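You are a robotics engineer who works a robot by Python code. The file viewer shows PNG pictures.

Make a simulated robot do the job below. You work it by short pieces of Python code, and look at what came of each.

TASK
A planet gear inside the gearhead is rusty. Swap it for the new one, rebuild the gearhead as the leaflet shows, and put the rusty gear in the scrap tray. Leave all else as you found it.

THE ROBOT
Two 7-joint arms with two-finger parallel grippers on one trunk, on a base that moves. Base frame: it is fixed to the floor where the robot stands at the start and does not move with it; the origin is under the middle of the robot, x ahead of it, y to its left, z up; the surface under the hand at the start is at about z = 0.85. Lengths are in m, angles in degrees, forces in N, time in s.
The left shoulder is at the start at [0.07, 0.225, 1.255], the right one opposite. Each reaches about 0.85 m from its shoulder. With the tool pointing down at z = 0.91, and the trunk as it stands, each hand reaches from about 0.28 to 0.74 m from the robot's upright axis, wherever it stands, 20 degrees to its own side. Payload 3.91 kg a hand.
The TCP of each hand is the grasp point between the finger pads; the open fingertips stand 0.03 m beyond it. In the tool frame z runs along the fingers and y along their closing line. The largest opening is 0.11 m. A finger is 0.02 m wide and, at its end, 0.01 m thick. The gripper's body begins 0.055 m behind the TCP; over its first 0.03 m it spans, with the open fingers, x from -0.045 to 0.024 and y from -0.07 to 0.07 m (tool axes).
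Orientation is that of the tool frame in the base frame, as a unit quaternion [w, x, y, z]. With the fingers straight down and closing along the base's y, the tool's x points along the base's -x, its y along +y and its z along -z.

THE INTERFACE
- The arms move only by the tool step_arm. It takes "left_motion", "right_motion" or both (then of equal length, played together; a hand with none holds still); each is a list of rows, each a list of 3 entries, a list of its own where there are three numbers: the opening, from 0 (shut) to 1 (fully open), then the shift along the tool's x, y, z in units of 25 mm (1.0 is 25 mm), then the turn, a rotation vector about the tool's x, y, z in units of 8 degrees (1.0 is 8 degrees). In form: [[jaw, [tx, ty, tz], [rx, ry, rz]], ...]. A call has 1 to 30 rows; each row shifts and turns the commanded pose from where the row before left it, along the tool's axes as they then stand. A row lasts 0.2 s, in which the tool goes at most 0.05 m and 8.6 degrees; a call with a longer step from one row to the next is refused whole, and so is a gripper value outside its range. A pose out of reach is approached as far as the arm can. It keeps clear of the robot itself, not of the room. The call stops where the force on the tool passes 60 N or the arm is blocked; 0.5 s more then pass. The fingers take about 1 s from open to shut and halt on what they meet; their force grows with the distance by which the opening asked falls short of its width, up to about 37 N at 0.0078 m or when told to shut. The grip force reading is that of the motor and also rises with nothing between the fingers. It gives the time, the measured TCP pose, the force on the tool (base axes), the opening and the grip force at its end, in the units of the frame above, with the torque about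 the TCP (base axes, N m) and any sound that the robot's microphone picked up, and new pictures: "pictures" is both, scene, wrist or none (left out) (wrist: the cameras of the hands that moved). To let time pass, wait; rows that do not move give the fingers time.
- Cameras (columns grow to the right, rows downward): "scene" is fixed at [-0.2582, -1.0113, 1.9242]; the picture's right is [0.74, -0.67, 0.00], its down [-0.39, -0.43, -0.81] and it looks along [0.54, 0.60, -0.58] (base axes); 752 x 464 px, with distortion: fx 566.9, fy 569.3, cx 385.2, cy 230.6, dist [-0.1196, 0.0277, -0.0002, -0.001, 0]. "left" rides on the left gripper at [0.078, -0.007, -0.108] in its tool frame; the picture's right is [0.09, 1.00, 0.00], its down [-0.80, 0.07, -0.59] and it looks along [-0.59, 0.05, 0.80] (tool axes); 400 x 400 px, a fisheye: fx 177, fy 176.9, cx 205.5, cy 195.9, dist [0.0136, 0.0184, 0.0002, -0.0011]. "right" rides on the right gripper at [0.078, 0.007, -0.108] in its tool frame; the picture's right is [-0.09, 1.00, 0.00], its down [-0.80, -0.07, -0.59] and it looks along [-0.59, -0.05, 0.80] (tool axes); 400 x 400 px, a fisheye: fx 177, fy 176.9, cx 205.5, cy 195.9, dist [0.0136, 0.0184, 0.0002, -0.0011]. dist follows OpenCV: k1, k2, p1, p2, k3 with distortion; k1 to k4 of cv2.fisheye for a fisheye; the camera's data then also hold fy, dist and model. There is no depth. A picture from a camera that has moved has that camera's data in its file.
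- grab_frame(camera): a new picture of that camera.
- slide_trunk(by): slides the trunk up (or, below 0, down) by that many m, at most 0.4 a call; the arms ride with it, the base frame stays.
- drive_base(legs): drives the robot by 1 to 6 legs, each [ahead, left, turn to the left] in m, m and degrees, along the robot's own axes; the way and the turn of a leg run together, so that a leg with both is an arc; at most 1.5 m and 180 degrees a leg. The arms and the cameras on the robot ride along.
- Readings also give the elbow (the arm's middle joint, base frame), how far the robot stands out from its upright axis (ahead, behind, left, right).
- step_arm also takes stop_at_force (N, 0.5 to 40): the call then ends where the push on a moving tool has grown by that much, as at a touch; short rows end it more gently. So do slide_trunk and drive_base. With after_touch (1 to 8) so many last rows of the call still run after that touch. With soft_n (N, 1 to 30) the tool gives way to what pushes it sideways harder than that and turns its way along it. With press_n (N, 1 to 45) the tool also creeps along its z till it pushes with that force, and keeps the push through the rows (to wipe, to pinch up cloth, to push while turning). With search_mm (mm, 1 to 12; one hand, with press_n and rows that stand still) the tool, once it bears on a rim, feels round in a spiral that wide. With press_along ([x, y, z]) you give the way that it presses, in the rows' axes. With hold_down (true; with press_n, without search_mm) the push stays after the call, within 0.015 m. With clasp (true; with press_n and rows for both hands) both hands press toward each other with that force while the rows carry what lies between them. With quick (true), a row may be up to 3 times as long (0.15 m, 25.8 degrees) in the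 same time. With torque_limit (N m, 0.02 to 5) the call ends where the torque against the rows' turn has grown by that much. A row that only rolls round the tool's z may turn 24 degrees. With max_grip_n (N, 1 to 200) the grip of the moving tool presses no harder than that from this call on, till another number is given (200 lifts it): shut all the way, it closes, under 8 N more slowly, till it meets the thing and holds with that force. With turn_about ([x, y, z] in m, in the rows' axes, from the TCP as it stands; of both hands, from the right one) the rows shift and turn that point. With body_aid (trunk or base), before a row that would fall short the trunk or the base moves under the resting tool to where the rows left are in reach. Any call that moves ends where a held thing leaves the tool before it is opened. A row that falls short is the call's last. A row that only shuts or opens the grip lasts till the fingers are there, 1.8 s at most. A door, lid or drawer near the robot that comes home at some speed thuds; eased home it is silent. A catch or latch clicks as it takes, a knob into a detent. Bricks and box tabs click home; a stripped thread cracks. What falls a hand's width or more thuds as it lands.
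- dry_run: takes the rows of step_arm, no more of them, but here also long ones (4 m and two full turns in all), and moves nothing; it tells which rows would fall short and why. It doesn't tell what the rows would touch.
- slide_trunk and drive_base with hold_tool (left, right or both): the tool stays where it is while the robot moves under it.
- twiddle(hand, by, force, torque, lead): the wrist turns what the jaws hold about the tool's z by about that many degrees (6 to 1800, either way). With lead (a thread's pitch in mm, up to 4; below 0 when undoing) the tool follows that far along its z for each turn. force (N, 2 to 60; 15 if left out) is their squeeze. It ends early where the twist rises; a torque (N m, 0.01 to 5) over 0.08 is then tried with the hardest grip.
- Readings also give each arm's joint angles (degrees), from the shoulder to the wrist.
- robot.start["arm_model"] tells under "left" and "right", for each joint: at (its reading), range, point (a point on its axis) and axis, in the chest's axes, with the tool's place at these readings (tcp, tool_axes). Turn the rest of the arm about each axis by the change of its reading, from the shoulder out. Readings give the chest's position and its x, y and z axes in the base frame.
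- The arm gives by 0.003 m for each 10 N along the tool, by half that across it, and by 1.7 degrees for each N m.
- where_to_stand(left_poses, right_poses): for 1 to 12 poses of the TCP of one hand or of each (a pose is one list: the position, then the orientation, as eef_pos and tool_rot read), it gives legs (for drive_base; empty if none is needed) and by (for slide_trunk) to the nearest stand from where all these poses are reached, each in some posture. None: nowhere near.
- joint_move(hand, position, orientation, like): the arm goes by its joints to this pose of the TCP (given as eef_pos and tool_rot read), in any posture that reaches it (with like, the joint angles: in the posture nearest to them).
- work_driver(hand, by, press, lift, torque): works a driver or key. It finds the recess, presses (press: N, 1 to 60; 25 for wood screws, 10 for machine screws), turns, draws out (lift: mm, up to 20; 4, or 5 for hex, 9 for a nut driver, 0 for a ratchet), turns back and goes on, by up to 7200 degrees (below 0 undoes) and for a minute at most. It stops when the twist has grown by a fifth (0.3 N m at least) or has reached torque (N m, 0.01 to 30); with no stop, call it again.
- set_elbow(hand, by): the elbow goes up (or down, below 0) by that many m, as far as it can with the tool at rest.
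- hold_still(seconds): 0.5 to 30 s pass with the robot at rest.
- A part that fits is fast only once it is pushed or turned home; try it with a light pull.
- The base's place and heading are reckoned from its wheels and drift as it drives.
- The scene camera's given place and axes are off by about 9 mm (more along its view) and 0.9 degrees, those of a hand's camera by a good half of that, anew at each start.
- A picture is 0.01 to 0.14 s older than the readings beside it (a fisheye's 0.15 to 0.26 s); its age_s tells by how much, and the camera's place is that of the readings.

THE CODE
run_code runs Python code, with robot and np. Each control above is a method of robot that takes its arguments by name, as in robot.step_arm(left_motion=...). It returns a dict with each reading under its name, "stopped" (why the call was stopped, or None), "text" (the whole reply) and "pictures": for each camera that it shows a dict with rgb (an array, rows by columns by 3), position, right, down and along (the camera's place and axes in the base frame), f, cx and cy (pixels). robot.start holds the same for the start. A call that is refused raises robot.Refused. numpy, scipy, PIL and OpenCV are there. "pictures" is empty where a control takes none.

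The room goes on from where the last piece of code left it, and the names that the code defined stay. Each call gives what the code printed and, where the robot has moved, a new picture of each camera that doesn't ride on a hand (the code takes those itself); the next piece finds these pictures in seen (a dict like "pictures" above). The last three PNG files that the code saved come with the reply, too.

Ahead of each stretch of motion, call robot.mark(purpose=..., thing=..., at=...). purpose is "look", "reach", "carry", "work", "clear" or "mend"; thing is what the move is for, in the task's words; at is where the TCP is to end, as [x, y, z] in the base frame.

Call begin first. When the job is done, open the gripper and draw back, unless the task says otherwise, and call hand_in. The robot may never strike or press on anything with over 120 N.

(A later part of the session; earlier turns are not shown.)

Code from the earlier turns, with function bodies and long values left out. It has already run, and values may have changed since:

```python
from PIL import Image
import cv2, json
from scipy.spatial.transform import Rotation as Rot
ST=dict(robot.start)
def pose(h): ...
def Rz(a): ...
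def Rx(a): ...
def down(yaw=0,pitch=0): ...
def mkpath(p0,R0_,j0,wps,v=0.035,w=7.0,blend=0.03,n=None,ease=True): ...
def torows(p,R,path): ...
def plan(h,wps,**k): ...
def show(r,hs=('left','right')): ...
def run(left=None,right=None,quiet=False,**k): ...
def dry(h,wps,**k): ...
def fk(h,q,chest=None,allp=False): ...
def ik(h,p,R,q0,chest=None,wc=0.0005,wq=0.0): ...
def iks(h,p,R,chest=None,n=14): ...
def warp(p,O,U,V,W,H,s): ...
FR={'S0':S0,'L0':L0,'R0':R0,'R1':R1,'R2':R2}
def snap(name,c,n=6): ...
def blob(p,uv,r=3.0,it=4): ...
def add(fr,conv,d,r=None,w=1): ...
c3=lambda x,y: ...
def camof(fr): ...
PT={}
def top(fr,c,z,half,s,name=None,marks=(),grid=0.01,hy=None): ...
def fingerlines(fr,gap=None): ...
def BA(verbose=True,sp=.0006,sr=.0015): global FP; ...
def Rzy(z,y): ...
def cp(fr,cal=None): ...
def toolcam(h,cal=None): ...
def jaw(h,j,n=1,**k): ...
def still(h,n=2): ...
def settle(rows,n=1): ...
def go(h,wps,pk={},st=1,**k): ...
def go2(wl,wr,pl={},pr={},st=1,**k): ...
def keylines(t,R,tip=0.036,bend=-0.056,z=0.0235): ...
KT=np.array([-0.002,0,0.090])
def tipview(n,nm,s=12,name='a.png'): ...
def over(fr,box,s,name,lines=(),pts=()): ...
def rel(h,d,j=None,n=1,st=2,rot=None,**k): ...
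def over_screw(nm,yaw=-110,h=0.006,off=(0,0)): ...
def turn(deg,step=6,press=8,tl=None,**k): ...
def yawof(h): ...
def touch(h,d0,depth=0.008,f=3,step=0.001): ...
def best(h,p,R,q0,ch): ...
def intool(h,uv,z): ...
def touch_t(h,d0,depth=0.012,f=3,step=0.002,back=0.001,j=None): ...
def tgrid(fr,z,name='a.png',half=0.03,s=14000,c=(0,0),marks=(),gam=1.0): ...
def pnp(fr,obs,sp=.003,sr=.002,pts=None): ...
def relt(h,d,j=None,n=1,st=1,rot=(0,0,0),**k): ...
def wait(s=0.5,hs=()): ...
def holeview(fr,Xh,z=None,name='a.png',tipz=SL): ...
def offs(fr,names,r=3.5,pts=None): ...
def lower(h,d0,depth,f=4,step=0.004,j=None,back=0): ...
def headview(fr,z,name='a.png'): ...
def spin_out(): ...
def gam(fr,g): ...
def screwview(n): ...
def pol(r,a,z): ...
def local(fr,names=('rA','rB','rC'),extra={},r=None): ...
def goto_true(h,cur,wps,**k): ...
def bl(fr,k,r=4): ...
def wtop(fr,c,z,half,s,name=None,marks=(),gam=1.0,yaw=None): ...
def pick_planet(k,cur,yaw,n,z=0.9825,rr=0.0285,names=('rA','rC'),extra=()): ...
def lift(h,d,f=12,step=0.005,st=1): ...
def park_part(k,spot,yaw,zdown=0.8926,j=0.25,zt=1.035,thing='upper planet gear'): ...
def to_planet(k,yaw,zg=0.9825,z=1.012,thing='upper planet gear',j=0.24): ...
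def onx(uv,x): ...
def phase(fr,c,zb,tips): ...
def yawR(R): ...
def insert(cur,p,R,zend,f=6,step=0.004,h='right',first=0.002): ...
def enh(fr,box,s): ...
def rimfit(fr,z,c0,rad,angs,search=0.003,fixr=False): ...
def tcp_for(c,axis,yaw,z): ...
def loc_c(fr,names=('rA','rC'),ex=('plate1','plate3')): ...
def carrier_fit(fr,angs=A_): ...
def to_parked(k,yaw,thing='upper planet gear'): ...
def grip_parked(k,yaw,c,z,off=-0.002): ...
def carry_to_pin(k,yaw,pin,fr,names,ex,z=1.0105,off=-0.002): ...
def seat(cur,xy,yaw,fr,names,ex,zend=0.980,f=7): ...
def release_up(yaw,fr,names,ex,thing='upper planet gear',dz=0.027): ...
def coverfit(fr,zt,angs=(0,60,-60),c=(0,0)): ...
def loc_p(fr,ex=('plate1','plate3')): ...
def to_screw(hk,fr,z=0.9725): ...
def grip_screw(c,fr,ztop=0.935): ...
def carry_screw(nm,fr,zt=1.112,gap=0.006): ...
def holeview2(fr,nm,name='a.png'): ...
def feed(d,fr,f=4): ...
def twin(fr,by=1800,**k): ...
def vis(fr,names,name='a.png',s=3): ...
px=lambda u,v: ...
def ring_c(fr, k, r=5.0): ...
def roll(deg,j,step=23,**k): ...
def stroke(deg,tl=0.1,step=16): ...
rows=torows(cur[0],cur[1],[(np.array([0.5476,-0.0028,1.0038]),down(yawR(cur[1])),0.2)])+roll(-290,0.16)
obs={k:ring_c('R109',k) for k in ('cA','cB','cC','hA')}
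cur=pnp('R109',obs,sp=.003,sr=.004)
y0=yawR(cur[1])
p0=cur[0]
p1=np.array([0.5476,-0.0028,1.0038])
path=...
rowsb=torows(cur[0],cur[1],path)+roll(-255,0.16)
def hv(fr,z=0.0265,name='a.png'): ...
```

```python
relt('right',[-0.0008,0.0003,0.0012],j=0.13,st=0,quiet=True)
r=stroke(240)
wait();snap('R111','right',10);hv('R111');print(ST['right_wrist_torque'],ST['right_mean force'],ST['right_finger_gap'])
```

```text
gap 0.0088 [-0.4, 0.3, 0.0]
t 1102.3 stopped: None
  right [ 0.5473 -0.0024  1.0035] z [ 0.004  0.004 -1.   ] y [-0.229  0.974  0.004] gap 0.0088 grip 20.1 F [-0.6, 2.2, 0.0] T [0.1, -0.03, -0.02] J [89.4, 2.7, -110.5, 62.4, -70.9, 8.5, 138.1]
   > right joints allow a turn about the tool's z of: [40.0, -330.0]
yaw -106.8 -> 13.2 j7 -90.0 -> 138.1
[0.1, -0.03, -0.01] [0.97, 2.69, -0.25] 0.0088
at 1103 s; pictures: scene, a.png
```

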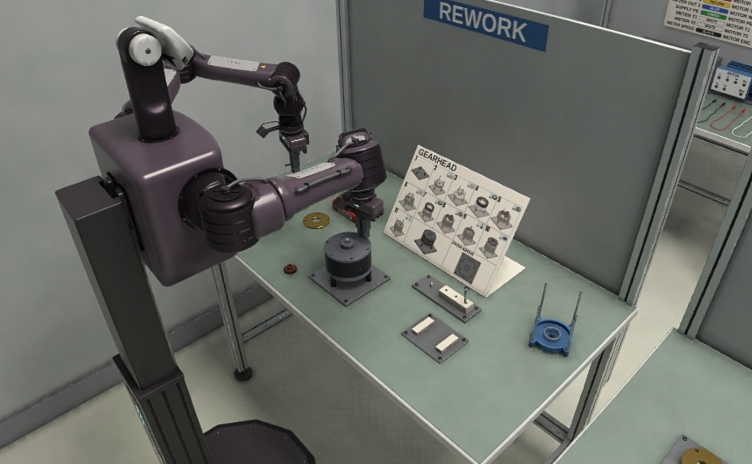

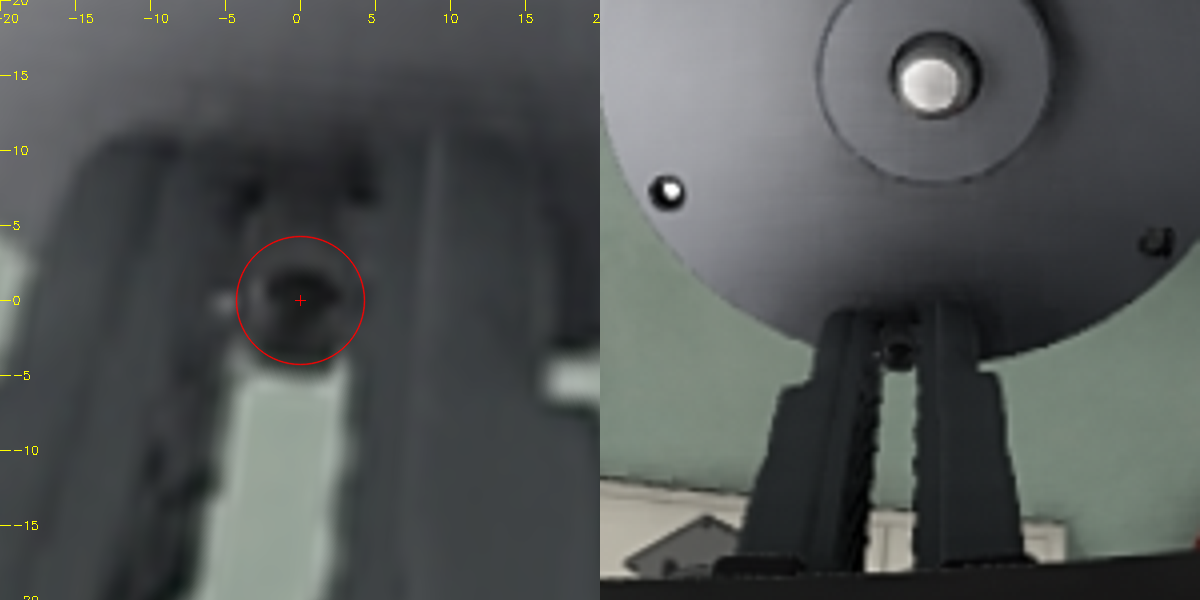

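```python
def more(n=2,deg=300):
    for i in range(n):
        r=run(right=[[0.16,[0,0,0],[0,0,0]]]+roll(-deg,0.16),quiet=True)
        r=stroke(deg)
        if r is None or r['stopped']: break
    return r
r=more(2)
wait();snap('R112','right',10);hv('R112');print(ST['right_wrist_torque'],ST['right_mean force'],ST['right_finger_gap'])
```

```text
gap 0.009 [0.1, 0.9, 0.5]
t 1112.3 stopped: None
  right [ 0.5469 -0.0026  1.0021] z [ 0.002 -0.002 -1.   ] y [-0.224  0.974 -0.002] gap 0.009 grip 24.1 F [-0.9, 1.5, 0.1] T [0.08, 0.03, 0.01] J [91.0, 2.4, -111.2, 62.8, -71.4, 10.1, 139.0]
   > right joints allow a turn about the tool's z of: [40.0, -330.0]
yaw -46.7 -> 13.0 j7 -146.1 -> 139.0
gap 0.0081 [-0.7, 1.1, -0.1]
t 1121.7 stopped: stopped in row 15 (right hand): the torque grew by the amount asked; the commanded pose is now the measured one
  right [ 0.5467 -0.0015  1.0042] z [-0.003  0.006 -1.   ] y [-0.999 -0.037  0.003] gap 0.0076 grip 25.8 F [-1.1, 1.1, 0.9] T [0.11, 0.02, -0.05] J [90.5, 2.7, -110.1, 62.7, -71.9, 9.6, 59.3]
   > right joints allow a turn about the tool's z of: [120.0, -260.0]
   > stopped in row 15 (right hand): the torque grew by the amount asked; the commanded pose is now the measured one
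yaw -46.8 -> 92.1 j7 -146.2 -> 59.3
[0.05, 0.04, -0.02] [-1.28, 1.25, -0.21] 0.0076
at 1122 s; pictures: scene, a.png
```

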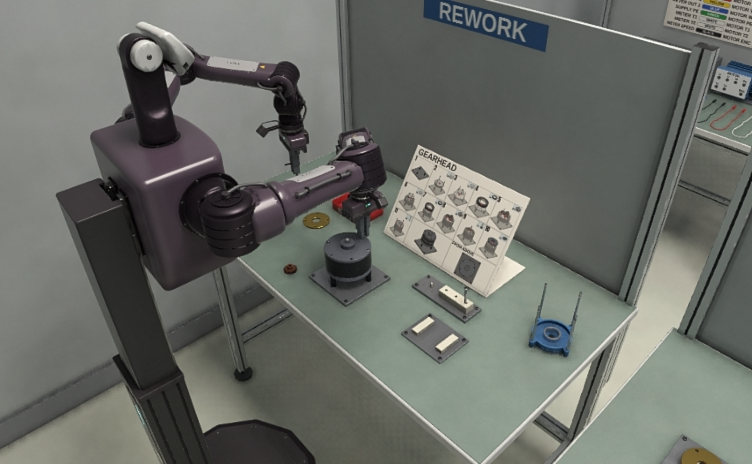

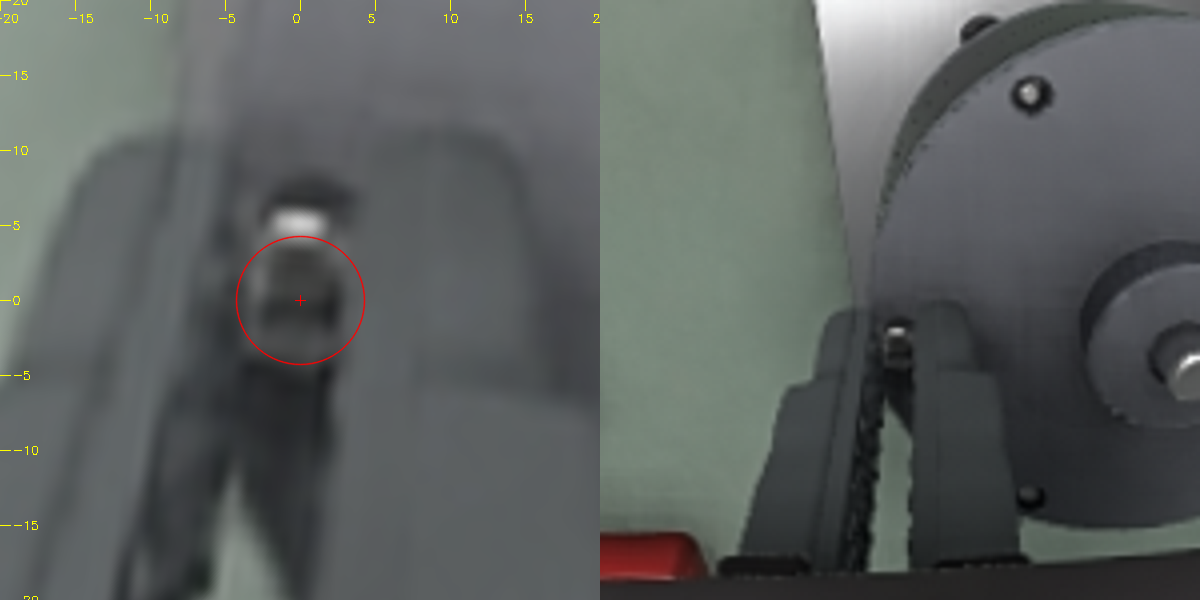

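```python
robot.mark(purpose='clear',thing='long screw',at=(pose('right')[0]+[0,0,0.04]).tolist())
jaw('right',0.17,quiet=True)
PT['h3s']=PT['h3']+[-0.0015,0.0003,0]
to_screw('h3s','R113')
```

```text
t 1126.7 stopped: None
  right [ 0.6374 -0.3209  0.9723] z [ 0.002  0.002 -1.   ] y [ 0.002 -1.    -0.002] gap 0.0189 grip 0.1 F [-0.5, 0.1, -0.4] T [0.02, 0.0, -0.03] J [87.4, 22.1, -126.5, 38.5, -62.0, 26.7, -66.1]
   > right joints allow a turn about the tool's z of: [270.0, -120.0]
at 1127 s; pictures: scene, a.png
```

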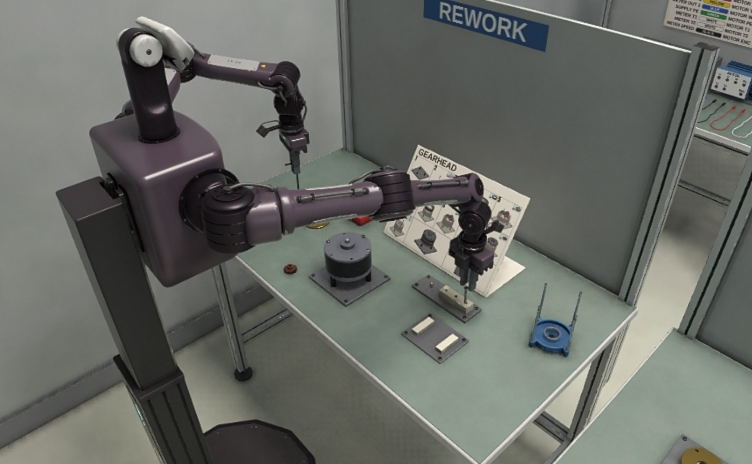

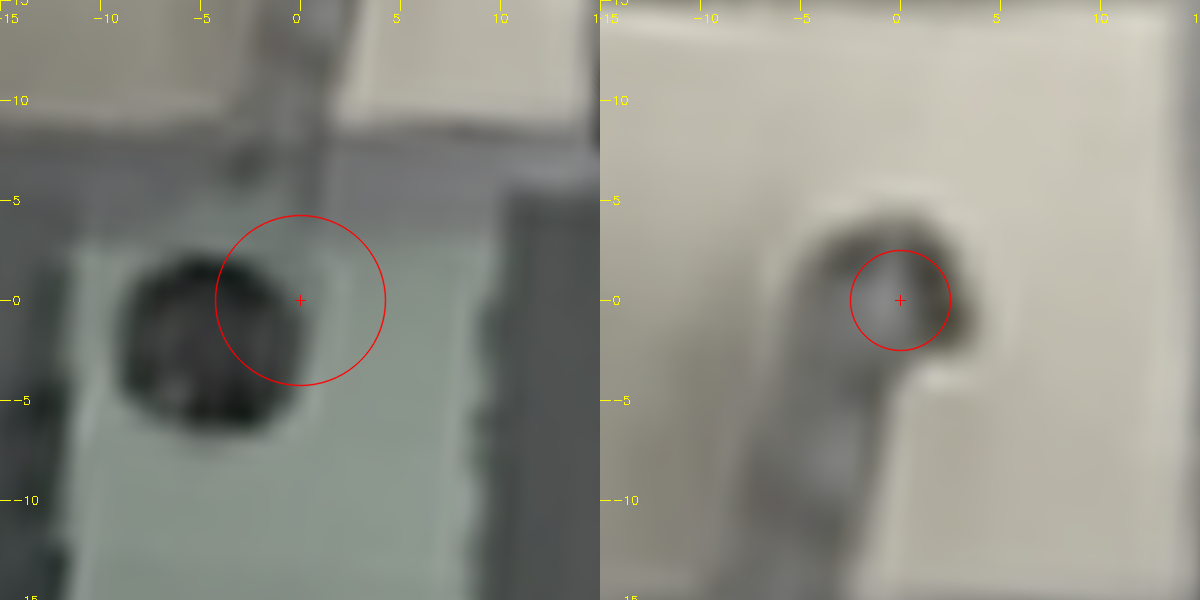

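```python
t,R=pose('right');head=t+R.apply([-0.0022,-0.0044,t[2]-0.935]);R2=R*Rot.from_rotvec([-0.044,0.030,0]);p=head-R2.apply([0,0,0.0258])
r=go('right',[(p-R2.apply([0,0,0.007]),R2,0.17),(p,R2,0.17)],pk=dict(v=0.007,blend=0.002,ease=False),st=0,quiet=True)
r=jaw('right',0,max_grip_n=25,quiet=True);print('gap',ST['right_finger_gap'],pose('right')[0],ST['right_ft_force'])
snap('R114','right',12)
Image.fromarray(np.vstack([np.hstack([tgrid(f,z,None,half=0.015,s=15000,marks=[(0,0),(0,0,rr)],gam=.7) for f in ('R114','R104','R98')]) for z,rr in ((0.0255,0.00425),(0.077,0.0025))])).save('a.png')
```

```text
gap 0.0086 [ 0.6333 -0.314   0.9613] [0.2, -0.3, -0.8]
at 1130 s; pictures: scene, a.png
```

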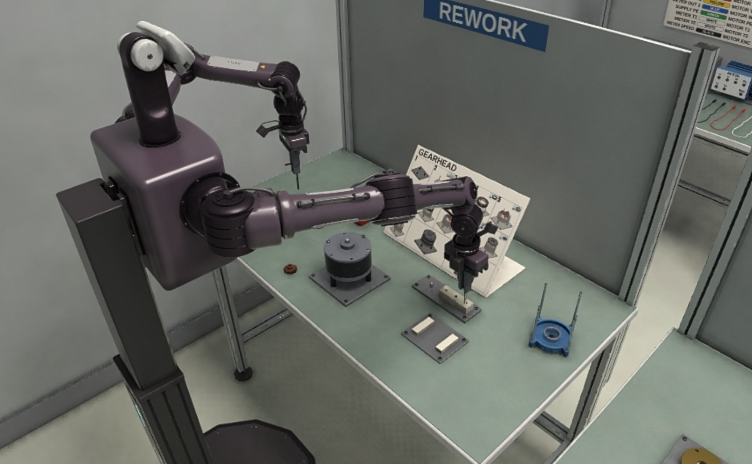

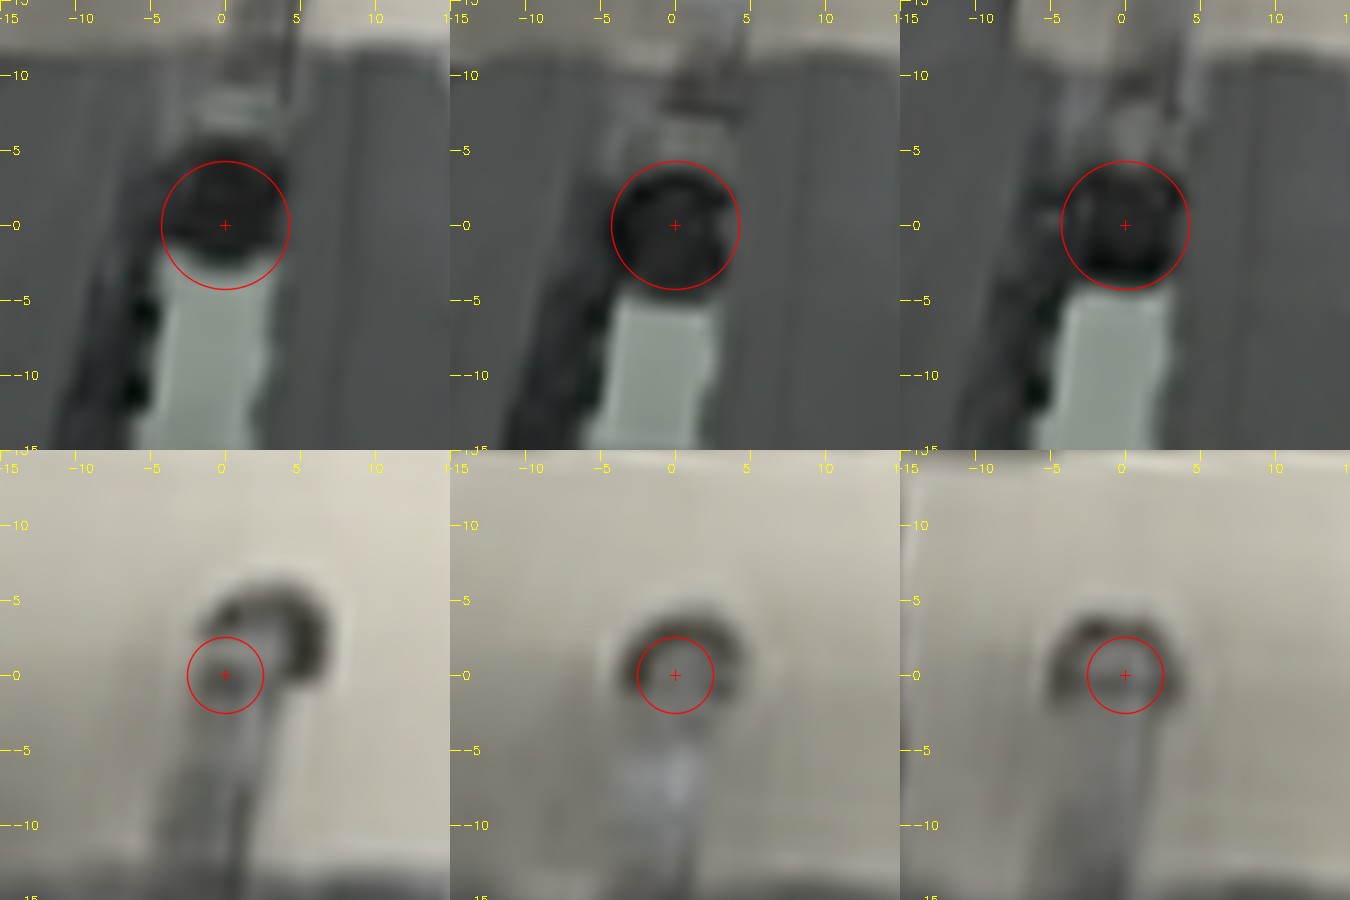

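```python
carry_screw('scrA','R115',zt=1.10)
Image.fromarray(np.hstack([np.array(Image.fromarray(FR['R115']['rgb'][60:220,120:280]).resize((800,800),Image.BICUBIC)),tgrid('R115',0.0262,None,half=0.02,s=20000,marks=[(0,0),(0,0,0.00425)],gam=.7)])).save('b.png')
```

```text
t 1134.2 stopped: None
  right [ 0.4615 -0.0552  1.0777] z [ 0.002 -0.004 -1.   ] y [-0.004 -1.     0.004] gap 0.0086 grip 23.8 F [0.2, 0.7, 0.1] T [-0.02, 0.01, 0.01] J [107.7, 19.1, -114.4, 100.0, -69.1, 13.0, -10.0]
   > right joints allow a turn about the tool's z of: [180.0, -180.0]
hole in tool (by readings) [ -0.7  -0.3 106.3]
at 1135 s; pictures: scene, a.png, b.png
```

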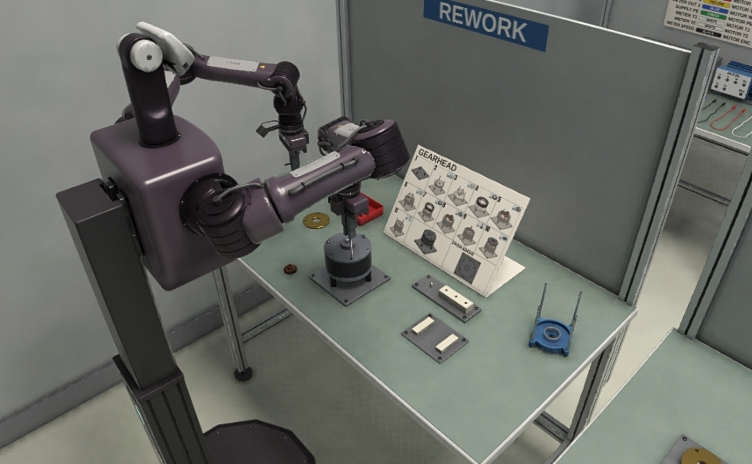

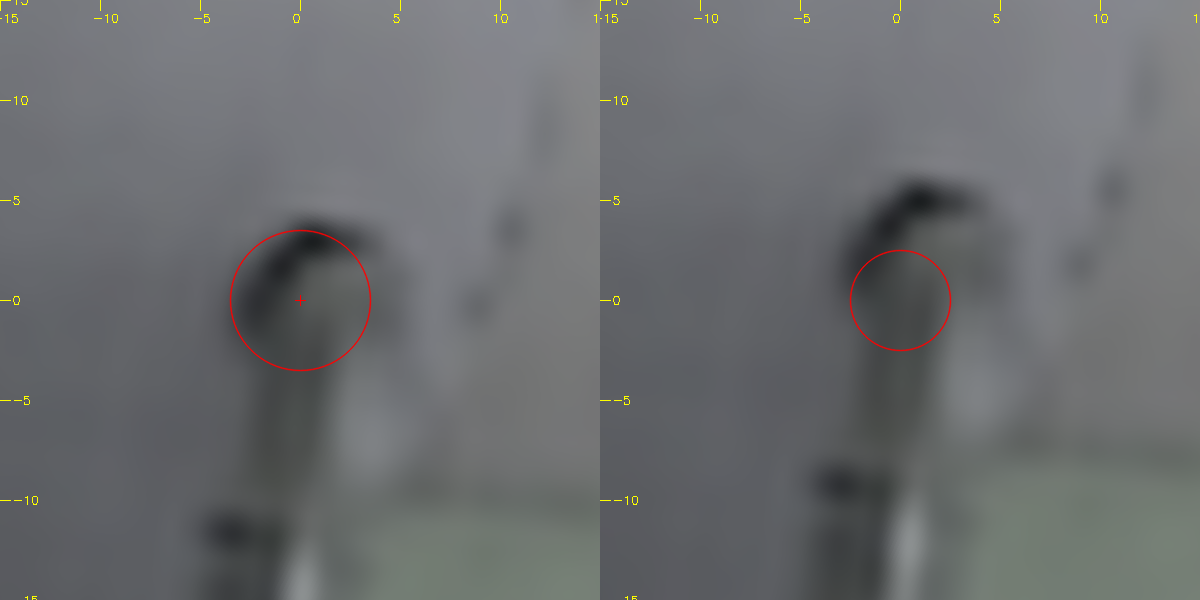

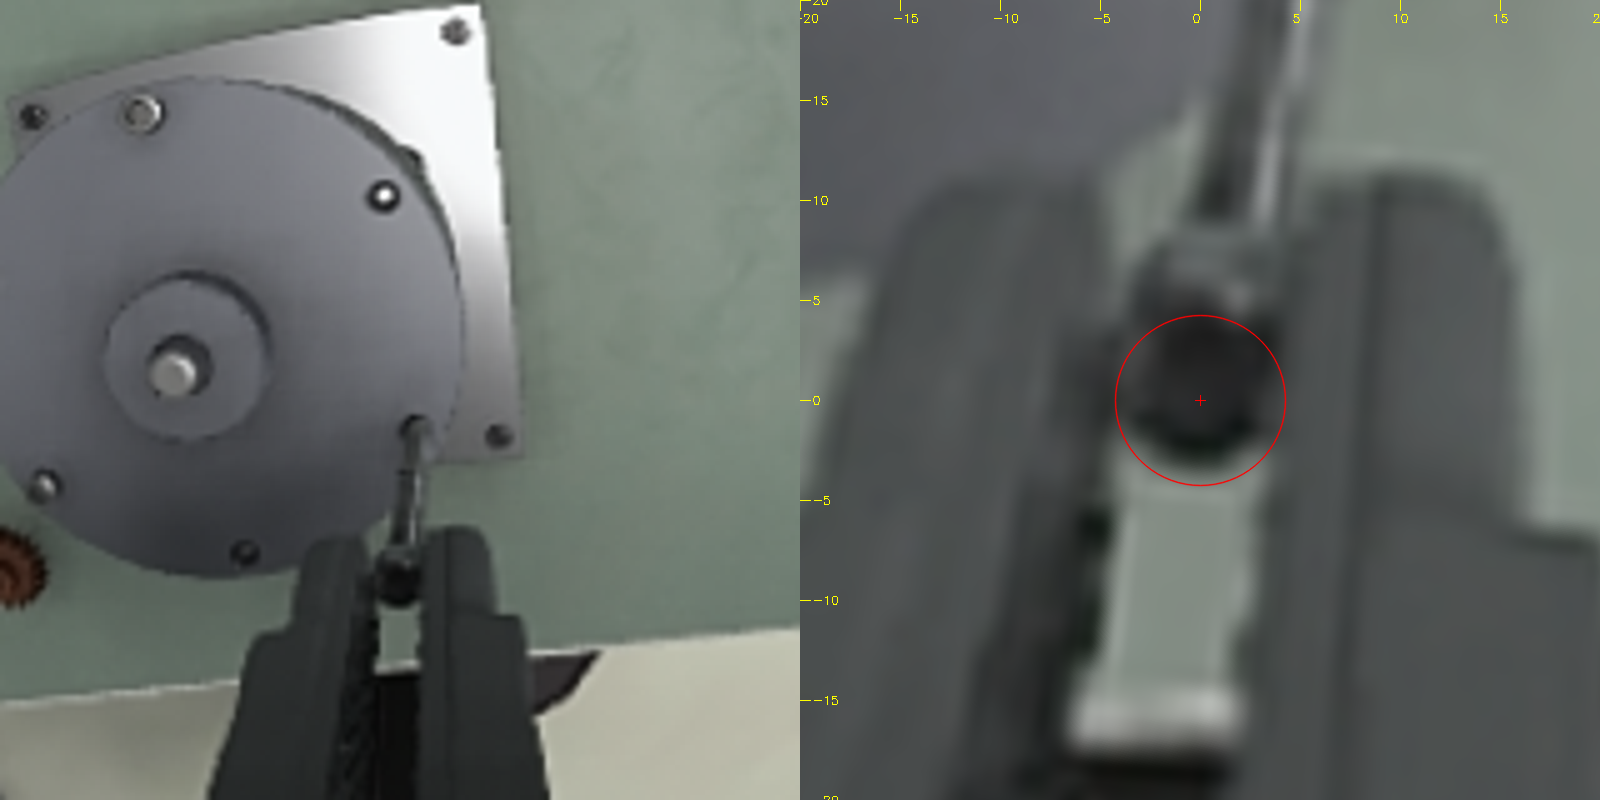

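```python
t,R=pose('right');dn=R.inv().apply([0,0,-1])
rows=[[0,(np.array([-0.0009,-0.0011,0.001])/0.025).tolist(),[0,0,0]]]
n=15;dep=t[2]-0.001-1.0035
for i in range(n):
    d=dn*dep/n+(np.array([0,0.0016/8,0]) if 3<=i<11 else 0);rows.append([0,(d/0.025).tolist(),[0,0,0]])
r=run(right=rows,stop_at_force=4);wait();snap('R116','right',10);hv('R116',0.026);print(pose('right')[0],ST['right_mean force'])
```

```text
t 1138.6 stopped: stopped in row 16 (right hand): the force on the tool changed by as much as was asked; the commanded pose now lies on the row's line, as far along as the tool got
  right [ 0.4592 -0.0557  1.0068] z [-0.    -0.004 -1.   ] y [-0.004 -1.     0.004] gap 0.0086 grip 23.7 F [-1.4, -0.7, -0.2] T [-0.02, 0.09, 0.01] J [100.1, 16.8, -119.2, 96.1, -63.0, 6.6, -11.4]
   > right joints allow a turn about the tool's z of: [190.0, -170.0]
   > stopped in row 16 (right hand): the force on the tool changed by as much as was asked; the commanded pose now lies on the row's line, as far along as the tool got
[ 0.4592 -0.0557  1.0068] [-1.65, -0.53, -0.87]
at 1139 s; pictures: scene, a.png
```

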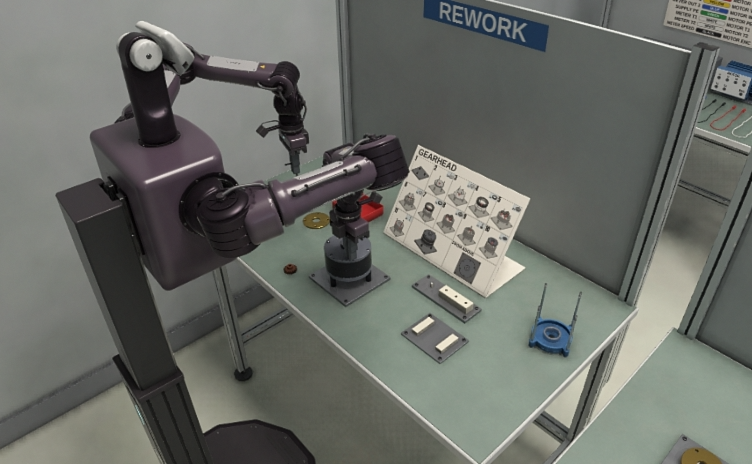

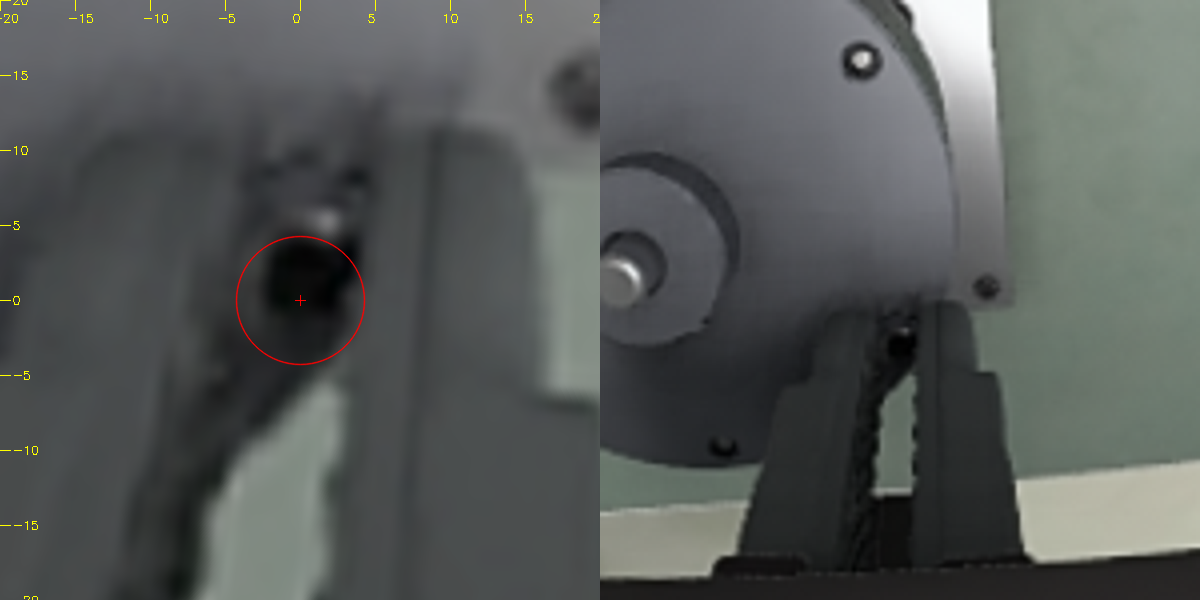

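```python
def stroke2(back,deg=300,dz=0.0006,shift=(0,0),tl=0.1):
    rows=[[0.16,[0,0,0],[0,0,0]]]
    if any(shift): rows+=[[0.16,[shift[0]/0.025,shift[1]/0.025,0],[0,0,0]]]
    r=run(right=rows+roll(-back,0.16),quiet=True)
    j0=ST['right_joint angles'][6]
    r=run(right=[[0,[0,0,0],[0,0,0]]],max_grip_n=25,quiet=True);g=ST['right_finger_gap']
    if not 0.007<g<0.0098: print('gap',g);return None
    r=run(right=([[0,[0,0,dz/0.025],[0,0,0]]] if dz else [])+roll(deg,0,16),torque_limit=tl,quiet=True)
    print('gap',g,'j7',j0,'->',ST['right_joint angles'][6],pose('right')[0],ST['right_ft_force'],ST['right_wrist_torque'],r['stopped']);return r
robot.mark(purpose='work',thing='long screw',at=[0.4607,-0.0552,1.0035])
r=stroke2(135,shift=(0.0008,0))
for i in range(2):
    if r is None or r['stopped']: break
    r=stroke2(300)
wait();snap('R117','right',10);hv('R117',0.026);print(ST['right_mean force'],ST['right_joint angles'])
```

```text
gap 0.0088 j7 -141.3 -> 149.0 [ 0.4602 -0.055   1.0051] [-3.7, -0.3, -0.2] [-0.02, 0.06, -0.01] None
gap 0.0089 j7 -141.5 -> 148.6 [ 0.4615 -0.0554  1.0059] [-1.5, -1.8, 0.9] [-0.02, 0.04, -0.04] None
gap 0.0078 j7 -141.3 -> 148.0 [ 0.4602 -0.0548  1.0048] [-0.7, -1.0, 0.5] [-0.01, 0.04, 0.03] None
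[-0.98, -0.45, 0.06] [89.5, 20.4, -106.7, 93.3, -73.2, -1.8, 147.7]
at 1167 s; pictures: scene, a.png
```

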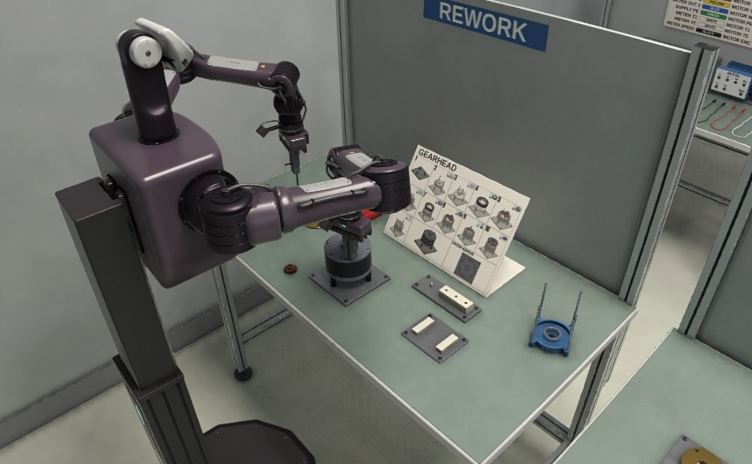

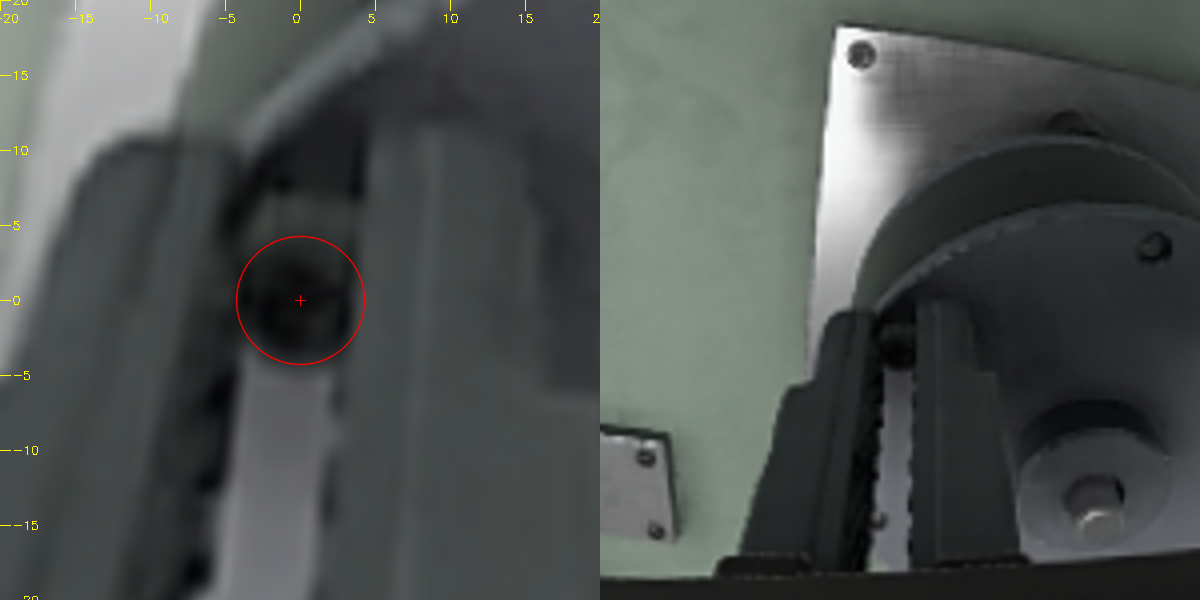

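```python
for i in range(4):
    r=stroke2(300,dz=0.0006 if i<2 else 0)
    if r is None or r['stopped']: break
wait();snap('R118','right',10);hv('R118',0.0265);print(ST['right_mean force'],ST['right_joint angles'],yawof('right'))
```

```text
gap 0.0075 j7 -141.5 -> 148.3 [ 0.4597 -0.0558  1.0042] [-0.4, -2.3, 4.0] [-0.06, 0.1, 0.0] None
gap 0.0074 j7 -141.2 -> 147.8 [ 0.4591 -0.0549  1.0049] [-0.1, -1.6, 1.1] [-0.02, 0.07, 0.01] None
gap 0.0077 j7 -141.1 -> 147.1 [ 0.4591 -0.0552  1.0033] [-1.0, -0.5, -0.7] [-0.03, -0.03, 0.1] None
gap 0.0076 j7 -141.2 -> -91.5 [ 0.4599 -0.0541  1.0034] [-2.2, -0.8, 0.8] [-0.04, -0.03, -0.02] stopped in row 4 (right hand): the torque grew by the amount asked; the commanded pose is now the measured one
[-1.37, -0.27, -0.12] [100.3, 16.0, -121.1, 95.5, -61.0, 6.8, -91.6] -99.8
at 1203 s; pictures: scene, a.png
```

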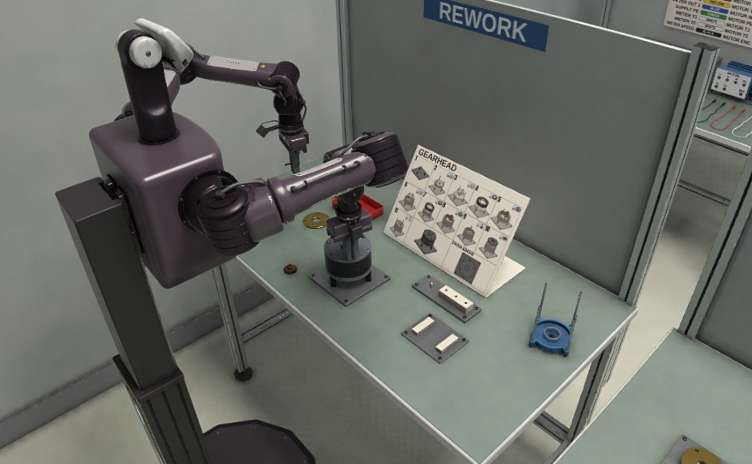

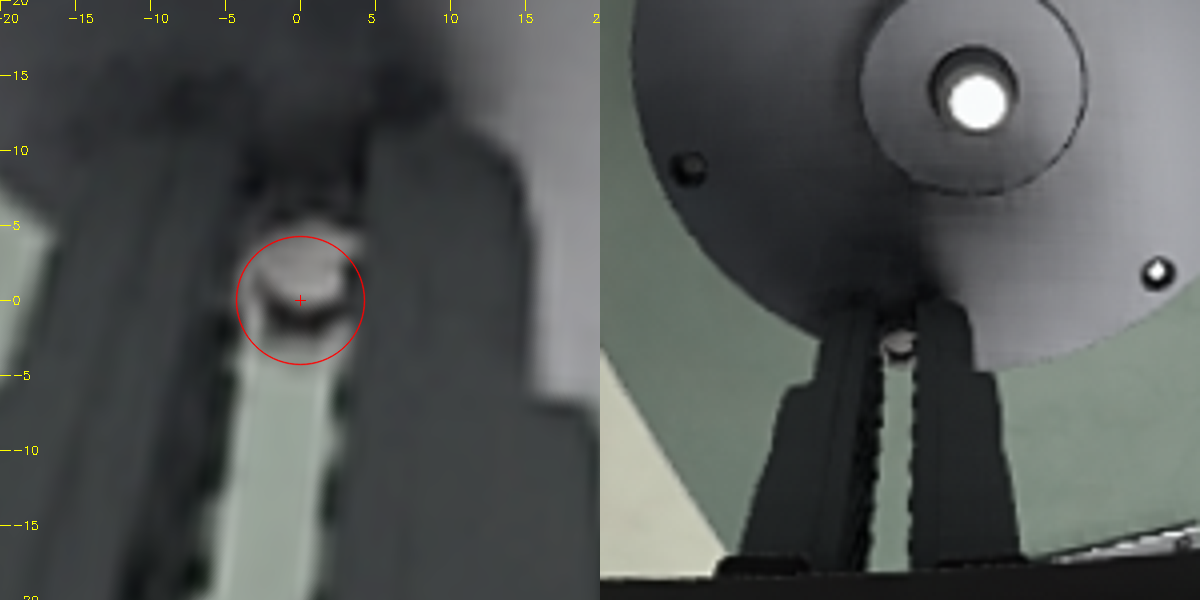

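```python
t,R=pose('right')
robot.mark(purpose='clear',thing='long screw',at=[t[0],t[1],1.04])
jaw('right',0.17,quiet=True)
p,Rk=over_screw('scrB',-35,0.005,off=(0.0005,0.0003))
wr=[([t[0],t[1],1.05],R,0.2),([0.46,-0.16,1.07],down(215),0.22),([0.46,-0.255,1.07],down(170),0.25)]
wl=[(p+[0.003,0.02,0.035],Rk,0),(p,Rk,0)]
dry('right',wr);dry('left',wl)
robot.mark(purpose='reach',thing='long screw, with the hex key',at=p.tolist())
r=go2(wl,wr,pl=dict(blend=0.025),pr=dict(blend=0.03),st=0);wait()
tipview(119,'scrB')
```

```text
right 16 every row is in reach
left 8 every row is in reach
t 1208.9 stopped: None
  left [0.456  0.0464 1.0724] z [-0.001  0.003 -1.   ] y [0.576 0.817 0.001] gap 0.0044 grip 37.1 F [-1.0, -0.3, -0.1] T [0.01, -0.03, -0.01] J [107.6, 17.7, -114.7, 99.8, -68.5, 13.2, 135.9]
  right [ 0.4609 -0.2547  1.0693] z [-0.002  0.004 -1.   ] y [-0.175 -0.985 -0.004] gap 0.0269 grip 0.0 F [-0.1, 0.2, 0.9] T [-0.02, -0.02, 0.0] J [107.2, 52.8, -115.9, 107.2, -75.3, 6.4, -27.1]
   > left joints allow a turn about the tool's z of: [320.0, -40.0]
   > right joints allow a turn about the tool's z of: [200.0, -150.0]
L119 (np.int64(181), np.int64(123), np.int64(225), np.int64(167)) screw [203.3 145.1] tip [203.2 146.7]
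R119 (np.int64(30), np.int64(178), np.int64(74), np.int64(222)) screw [ 51.9 200.4] tip [ 49.8 203. ]
tip-screw [-0.0006  0.0003  0.0074]
at 1209 s; pictures: scene, a.png
```

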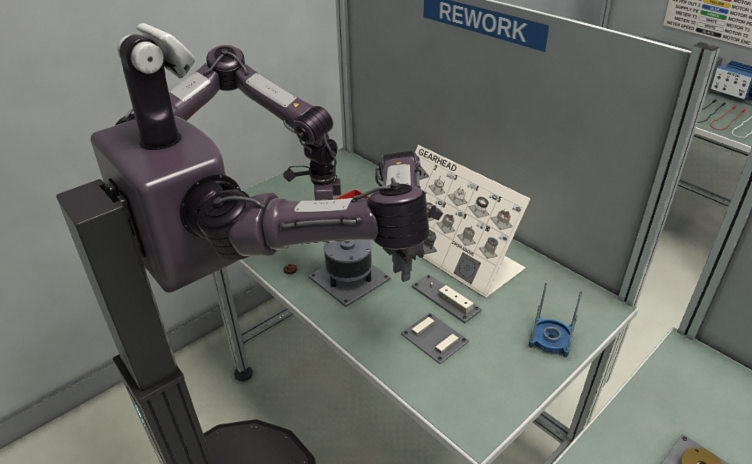

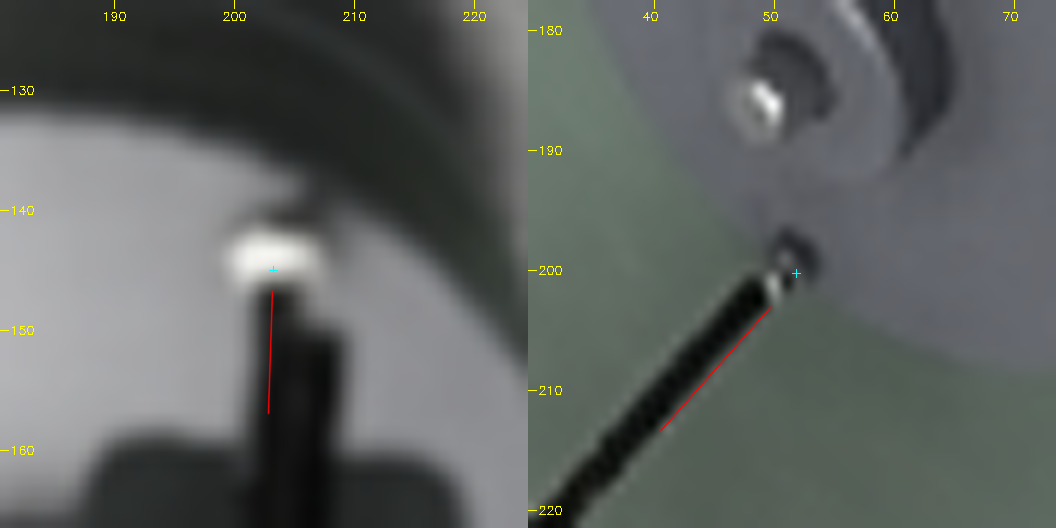

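```python
robot.mark(purpose='work',thing='long screw, with the hex key',at=(pose('left')[0]-[0,0,0.009]).tolist())
r=touch('left',[0,0,-0.002],depth=0.009,f=3,step=0.001);wait()
t,R=pose('left');print('tip',(t+R.apply(KT)).round(4),ST['left_mean force'])
tipview(120,'scrB')
```

```text
t 1211.2 stopped: stopped in row 6 (left hand): the force on the tool changed by as much as was asked; the commanded pose now lies on the row's line, as far along as the tool got
  left [0.4566 0.0458 1.0668] z [-0.001  0.003 -1.   ] y [0.576 0.817 0.001] gap 0.0044 grip 37.0 F [-0.7, 0.1, 1.5] T [-0.02, 0.04, 0.0] J [107.0, 17.6, -115.0, 99.6, -68.1, 12.6, 135.8]
   > left joints allow a turn about the tool's z of: [320.0, -40.0]
   > stopped in row 6 (left hand): the force on the tool changed by as much as was asked; the commanded pose now lies on the row's line, as far along as the tool got
tip [0.4581 0.0449 0.9768] [0.11, -0.13, 1.52]
L120 (np.int64(181), np.int64(124), np.int64(225), np.int64(168)) screw [203.1 146.2] tip [203.1 146.8]
R120 (np.int64(30), np.int64(178), np.int64(74), np.int64(222)) screw [ 51.9 200.3] tip [ 51.4 200.9]
tip-screw [ 0.     -0.      0.0018]
at 1212 s; pictures: scene, a.png
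```

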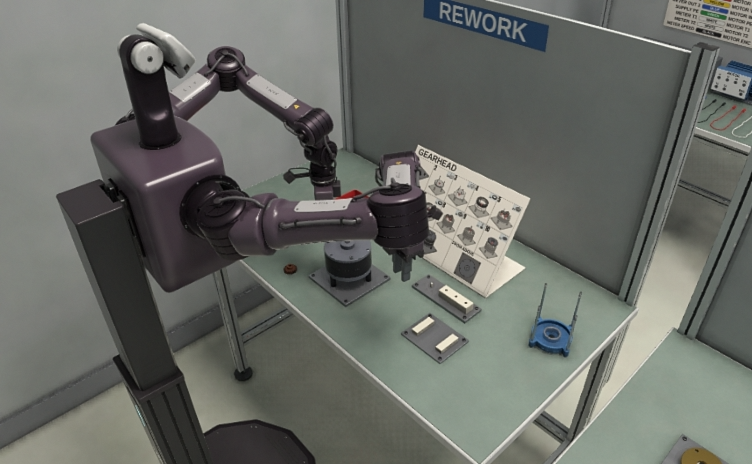

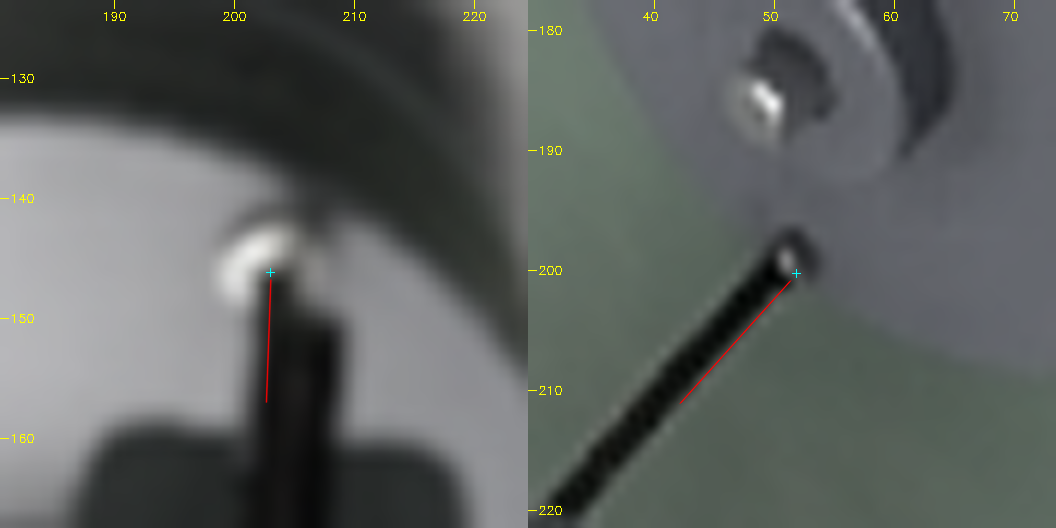

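```python
names=[k for k,v in FR.items() if k[0]=='L' and 'tcp' in v and v['gap']<0.006 and abs((v['tcp'][0]+v['tcp'][1].apply(KT))[2]-0.977)<0.008]
ims=[]
for k in names:
    t,R=FR[k]['tcp'];tip=t+R.apply(KT);print(k,tip.round(4),yawR(R))
    a=np.array(Image.fromarray(FR[k]['rgb'][136:158,192:214]).resize((264,264),Image.BICUBIC))
    c=(int((203.3-192+0.5)*12),int((146.7-136+0.5)*12));cv2.circle(a,c,int(3.6*12),(255,0,0),1);cv2.putText(a,'%s %.4f'%(k,tip[2]),(4,16),0,.5,(255,255,0),1);ims.append(a)
while len(ims)%5: ims.append(np.zeros_like(ims[0]))
Image.fromarray(np.vstack([np.hstack(ims[i:i+5]) for i in range(0,len(ims),5)])).save('a.png')
```

```text
L10 [ 0.4631 -0.0542  0.9823] -109.79
L11 [ 0.4597 -0.0563  0.9816] -109.79
L13 [ 0.4613 -0.0541  0.9819] 170.13
L14 [ 0.4603 -0.0564  0.9772] 170.02
L15 [ 0.4597 -0.0563  0.9763] -124.21
L16 [ 0.5477 -0.0029  0.9794] 170.48
L17 [ 0.5474 -0.0031  0.973 ] -124.05
L18 [0.4554 0.0448 0.9778] 170.36
L19 [0.458  0.0445 0.9761] -119.59
L20 [0.4597 0.0446 0.9762] -47.8
L21 [0.4567 0.0457 0.9727] -49.03
L119 [0.4575 0.0452 0.9824] -35.17
L120 [0.4581 0.0449 0.9768] -35.17
at 1212 s; pictures: a.png
```

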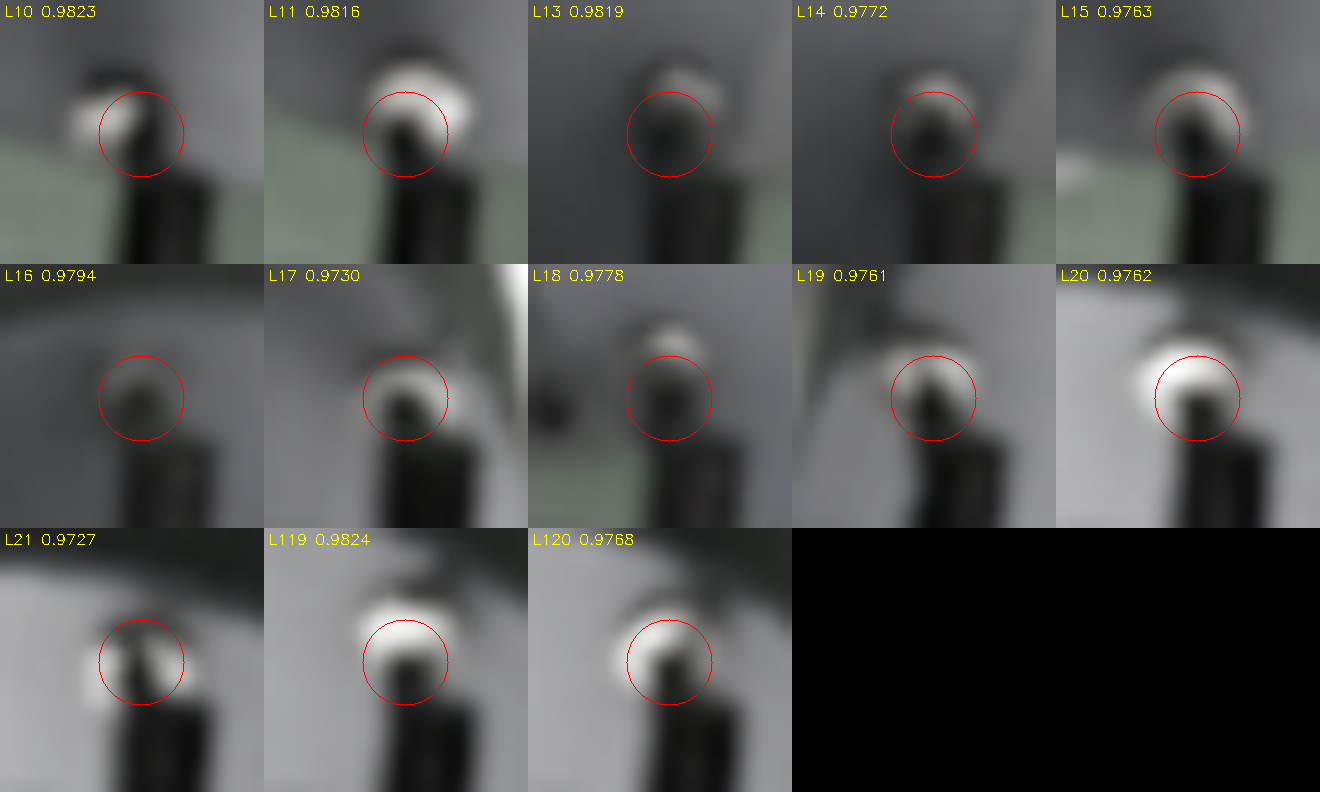

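```python
def tighten(shift,deg=90,step=4,tl=0.35,press=8):
    n=int(np.ceil(deg/step));rows=[[0,[shift[0]/0.025,shift[1]/0.025,0],[0,0,0]]]+[[0,[0,0,0],[0,0,deg/n/8]]]*n
    y0=yawof('left');r=run(left=rows,turn_about=KT.tolist(),press_n=press,torque_limit=tl);t,R=pose('left')
    print('tip',(t+R.apply(KT)).round(4),'yaw',y0,'->',yawof('left'));return r
r=tighten((0,-0.0005));wait();print(ST['left_wrist_torque'],ST['left_mean force'])
tipview(121,'scrB')
```

```text
t 1216.9 stopped: None
  left [0.4586 0.046  1.0661] z [ 0.007 -0.001 -1.   ] y [ 0.822 -0.57   0.006] gap 0.0044 grip 37.4 F [0.4, 0.5, 9.2] T [0.01, -0.02, 0.0] J [114.3, 14.1, -124.3, 101.0, -58.1, 17.5, 50.1]
   > left joints allow a turn about the tool's z of: [230.0, -130.0]
tip [0.4581 0.0443 0.9761] yaw -35.2 -> -124.7
[0.03, 0.03, 0.01] [0.14, 0.38, 8.76]
L121 (np.int64(181), np.int64(124), np.int64(225), np.int64(168)) screw [203.3 146. ] tip [203.6 146.8]
R121 (np.int64(30), np.int64(178), np.int64(74), np.int64(222)) screw [ 51.6 200.1] tip [ 51.5 200.4]
tip-screw [ 0.     -0.0007  0.0011]
at 1217 s; pictures: scene, a.png
```

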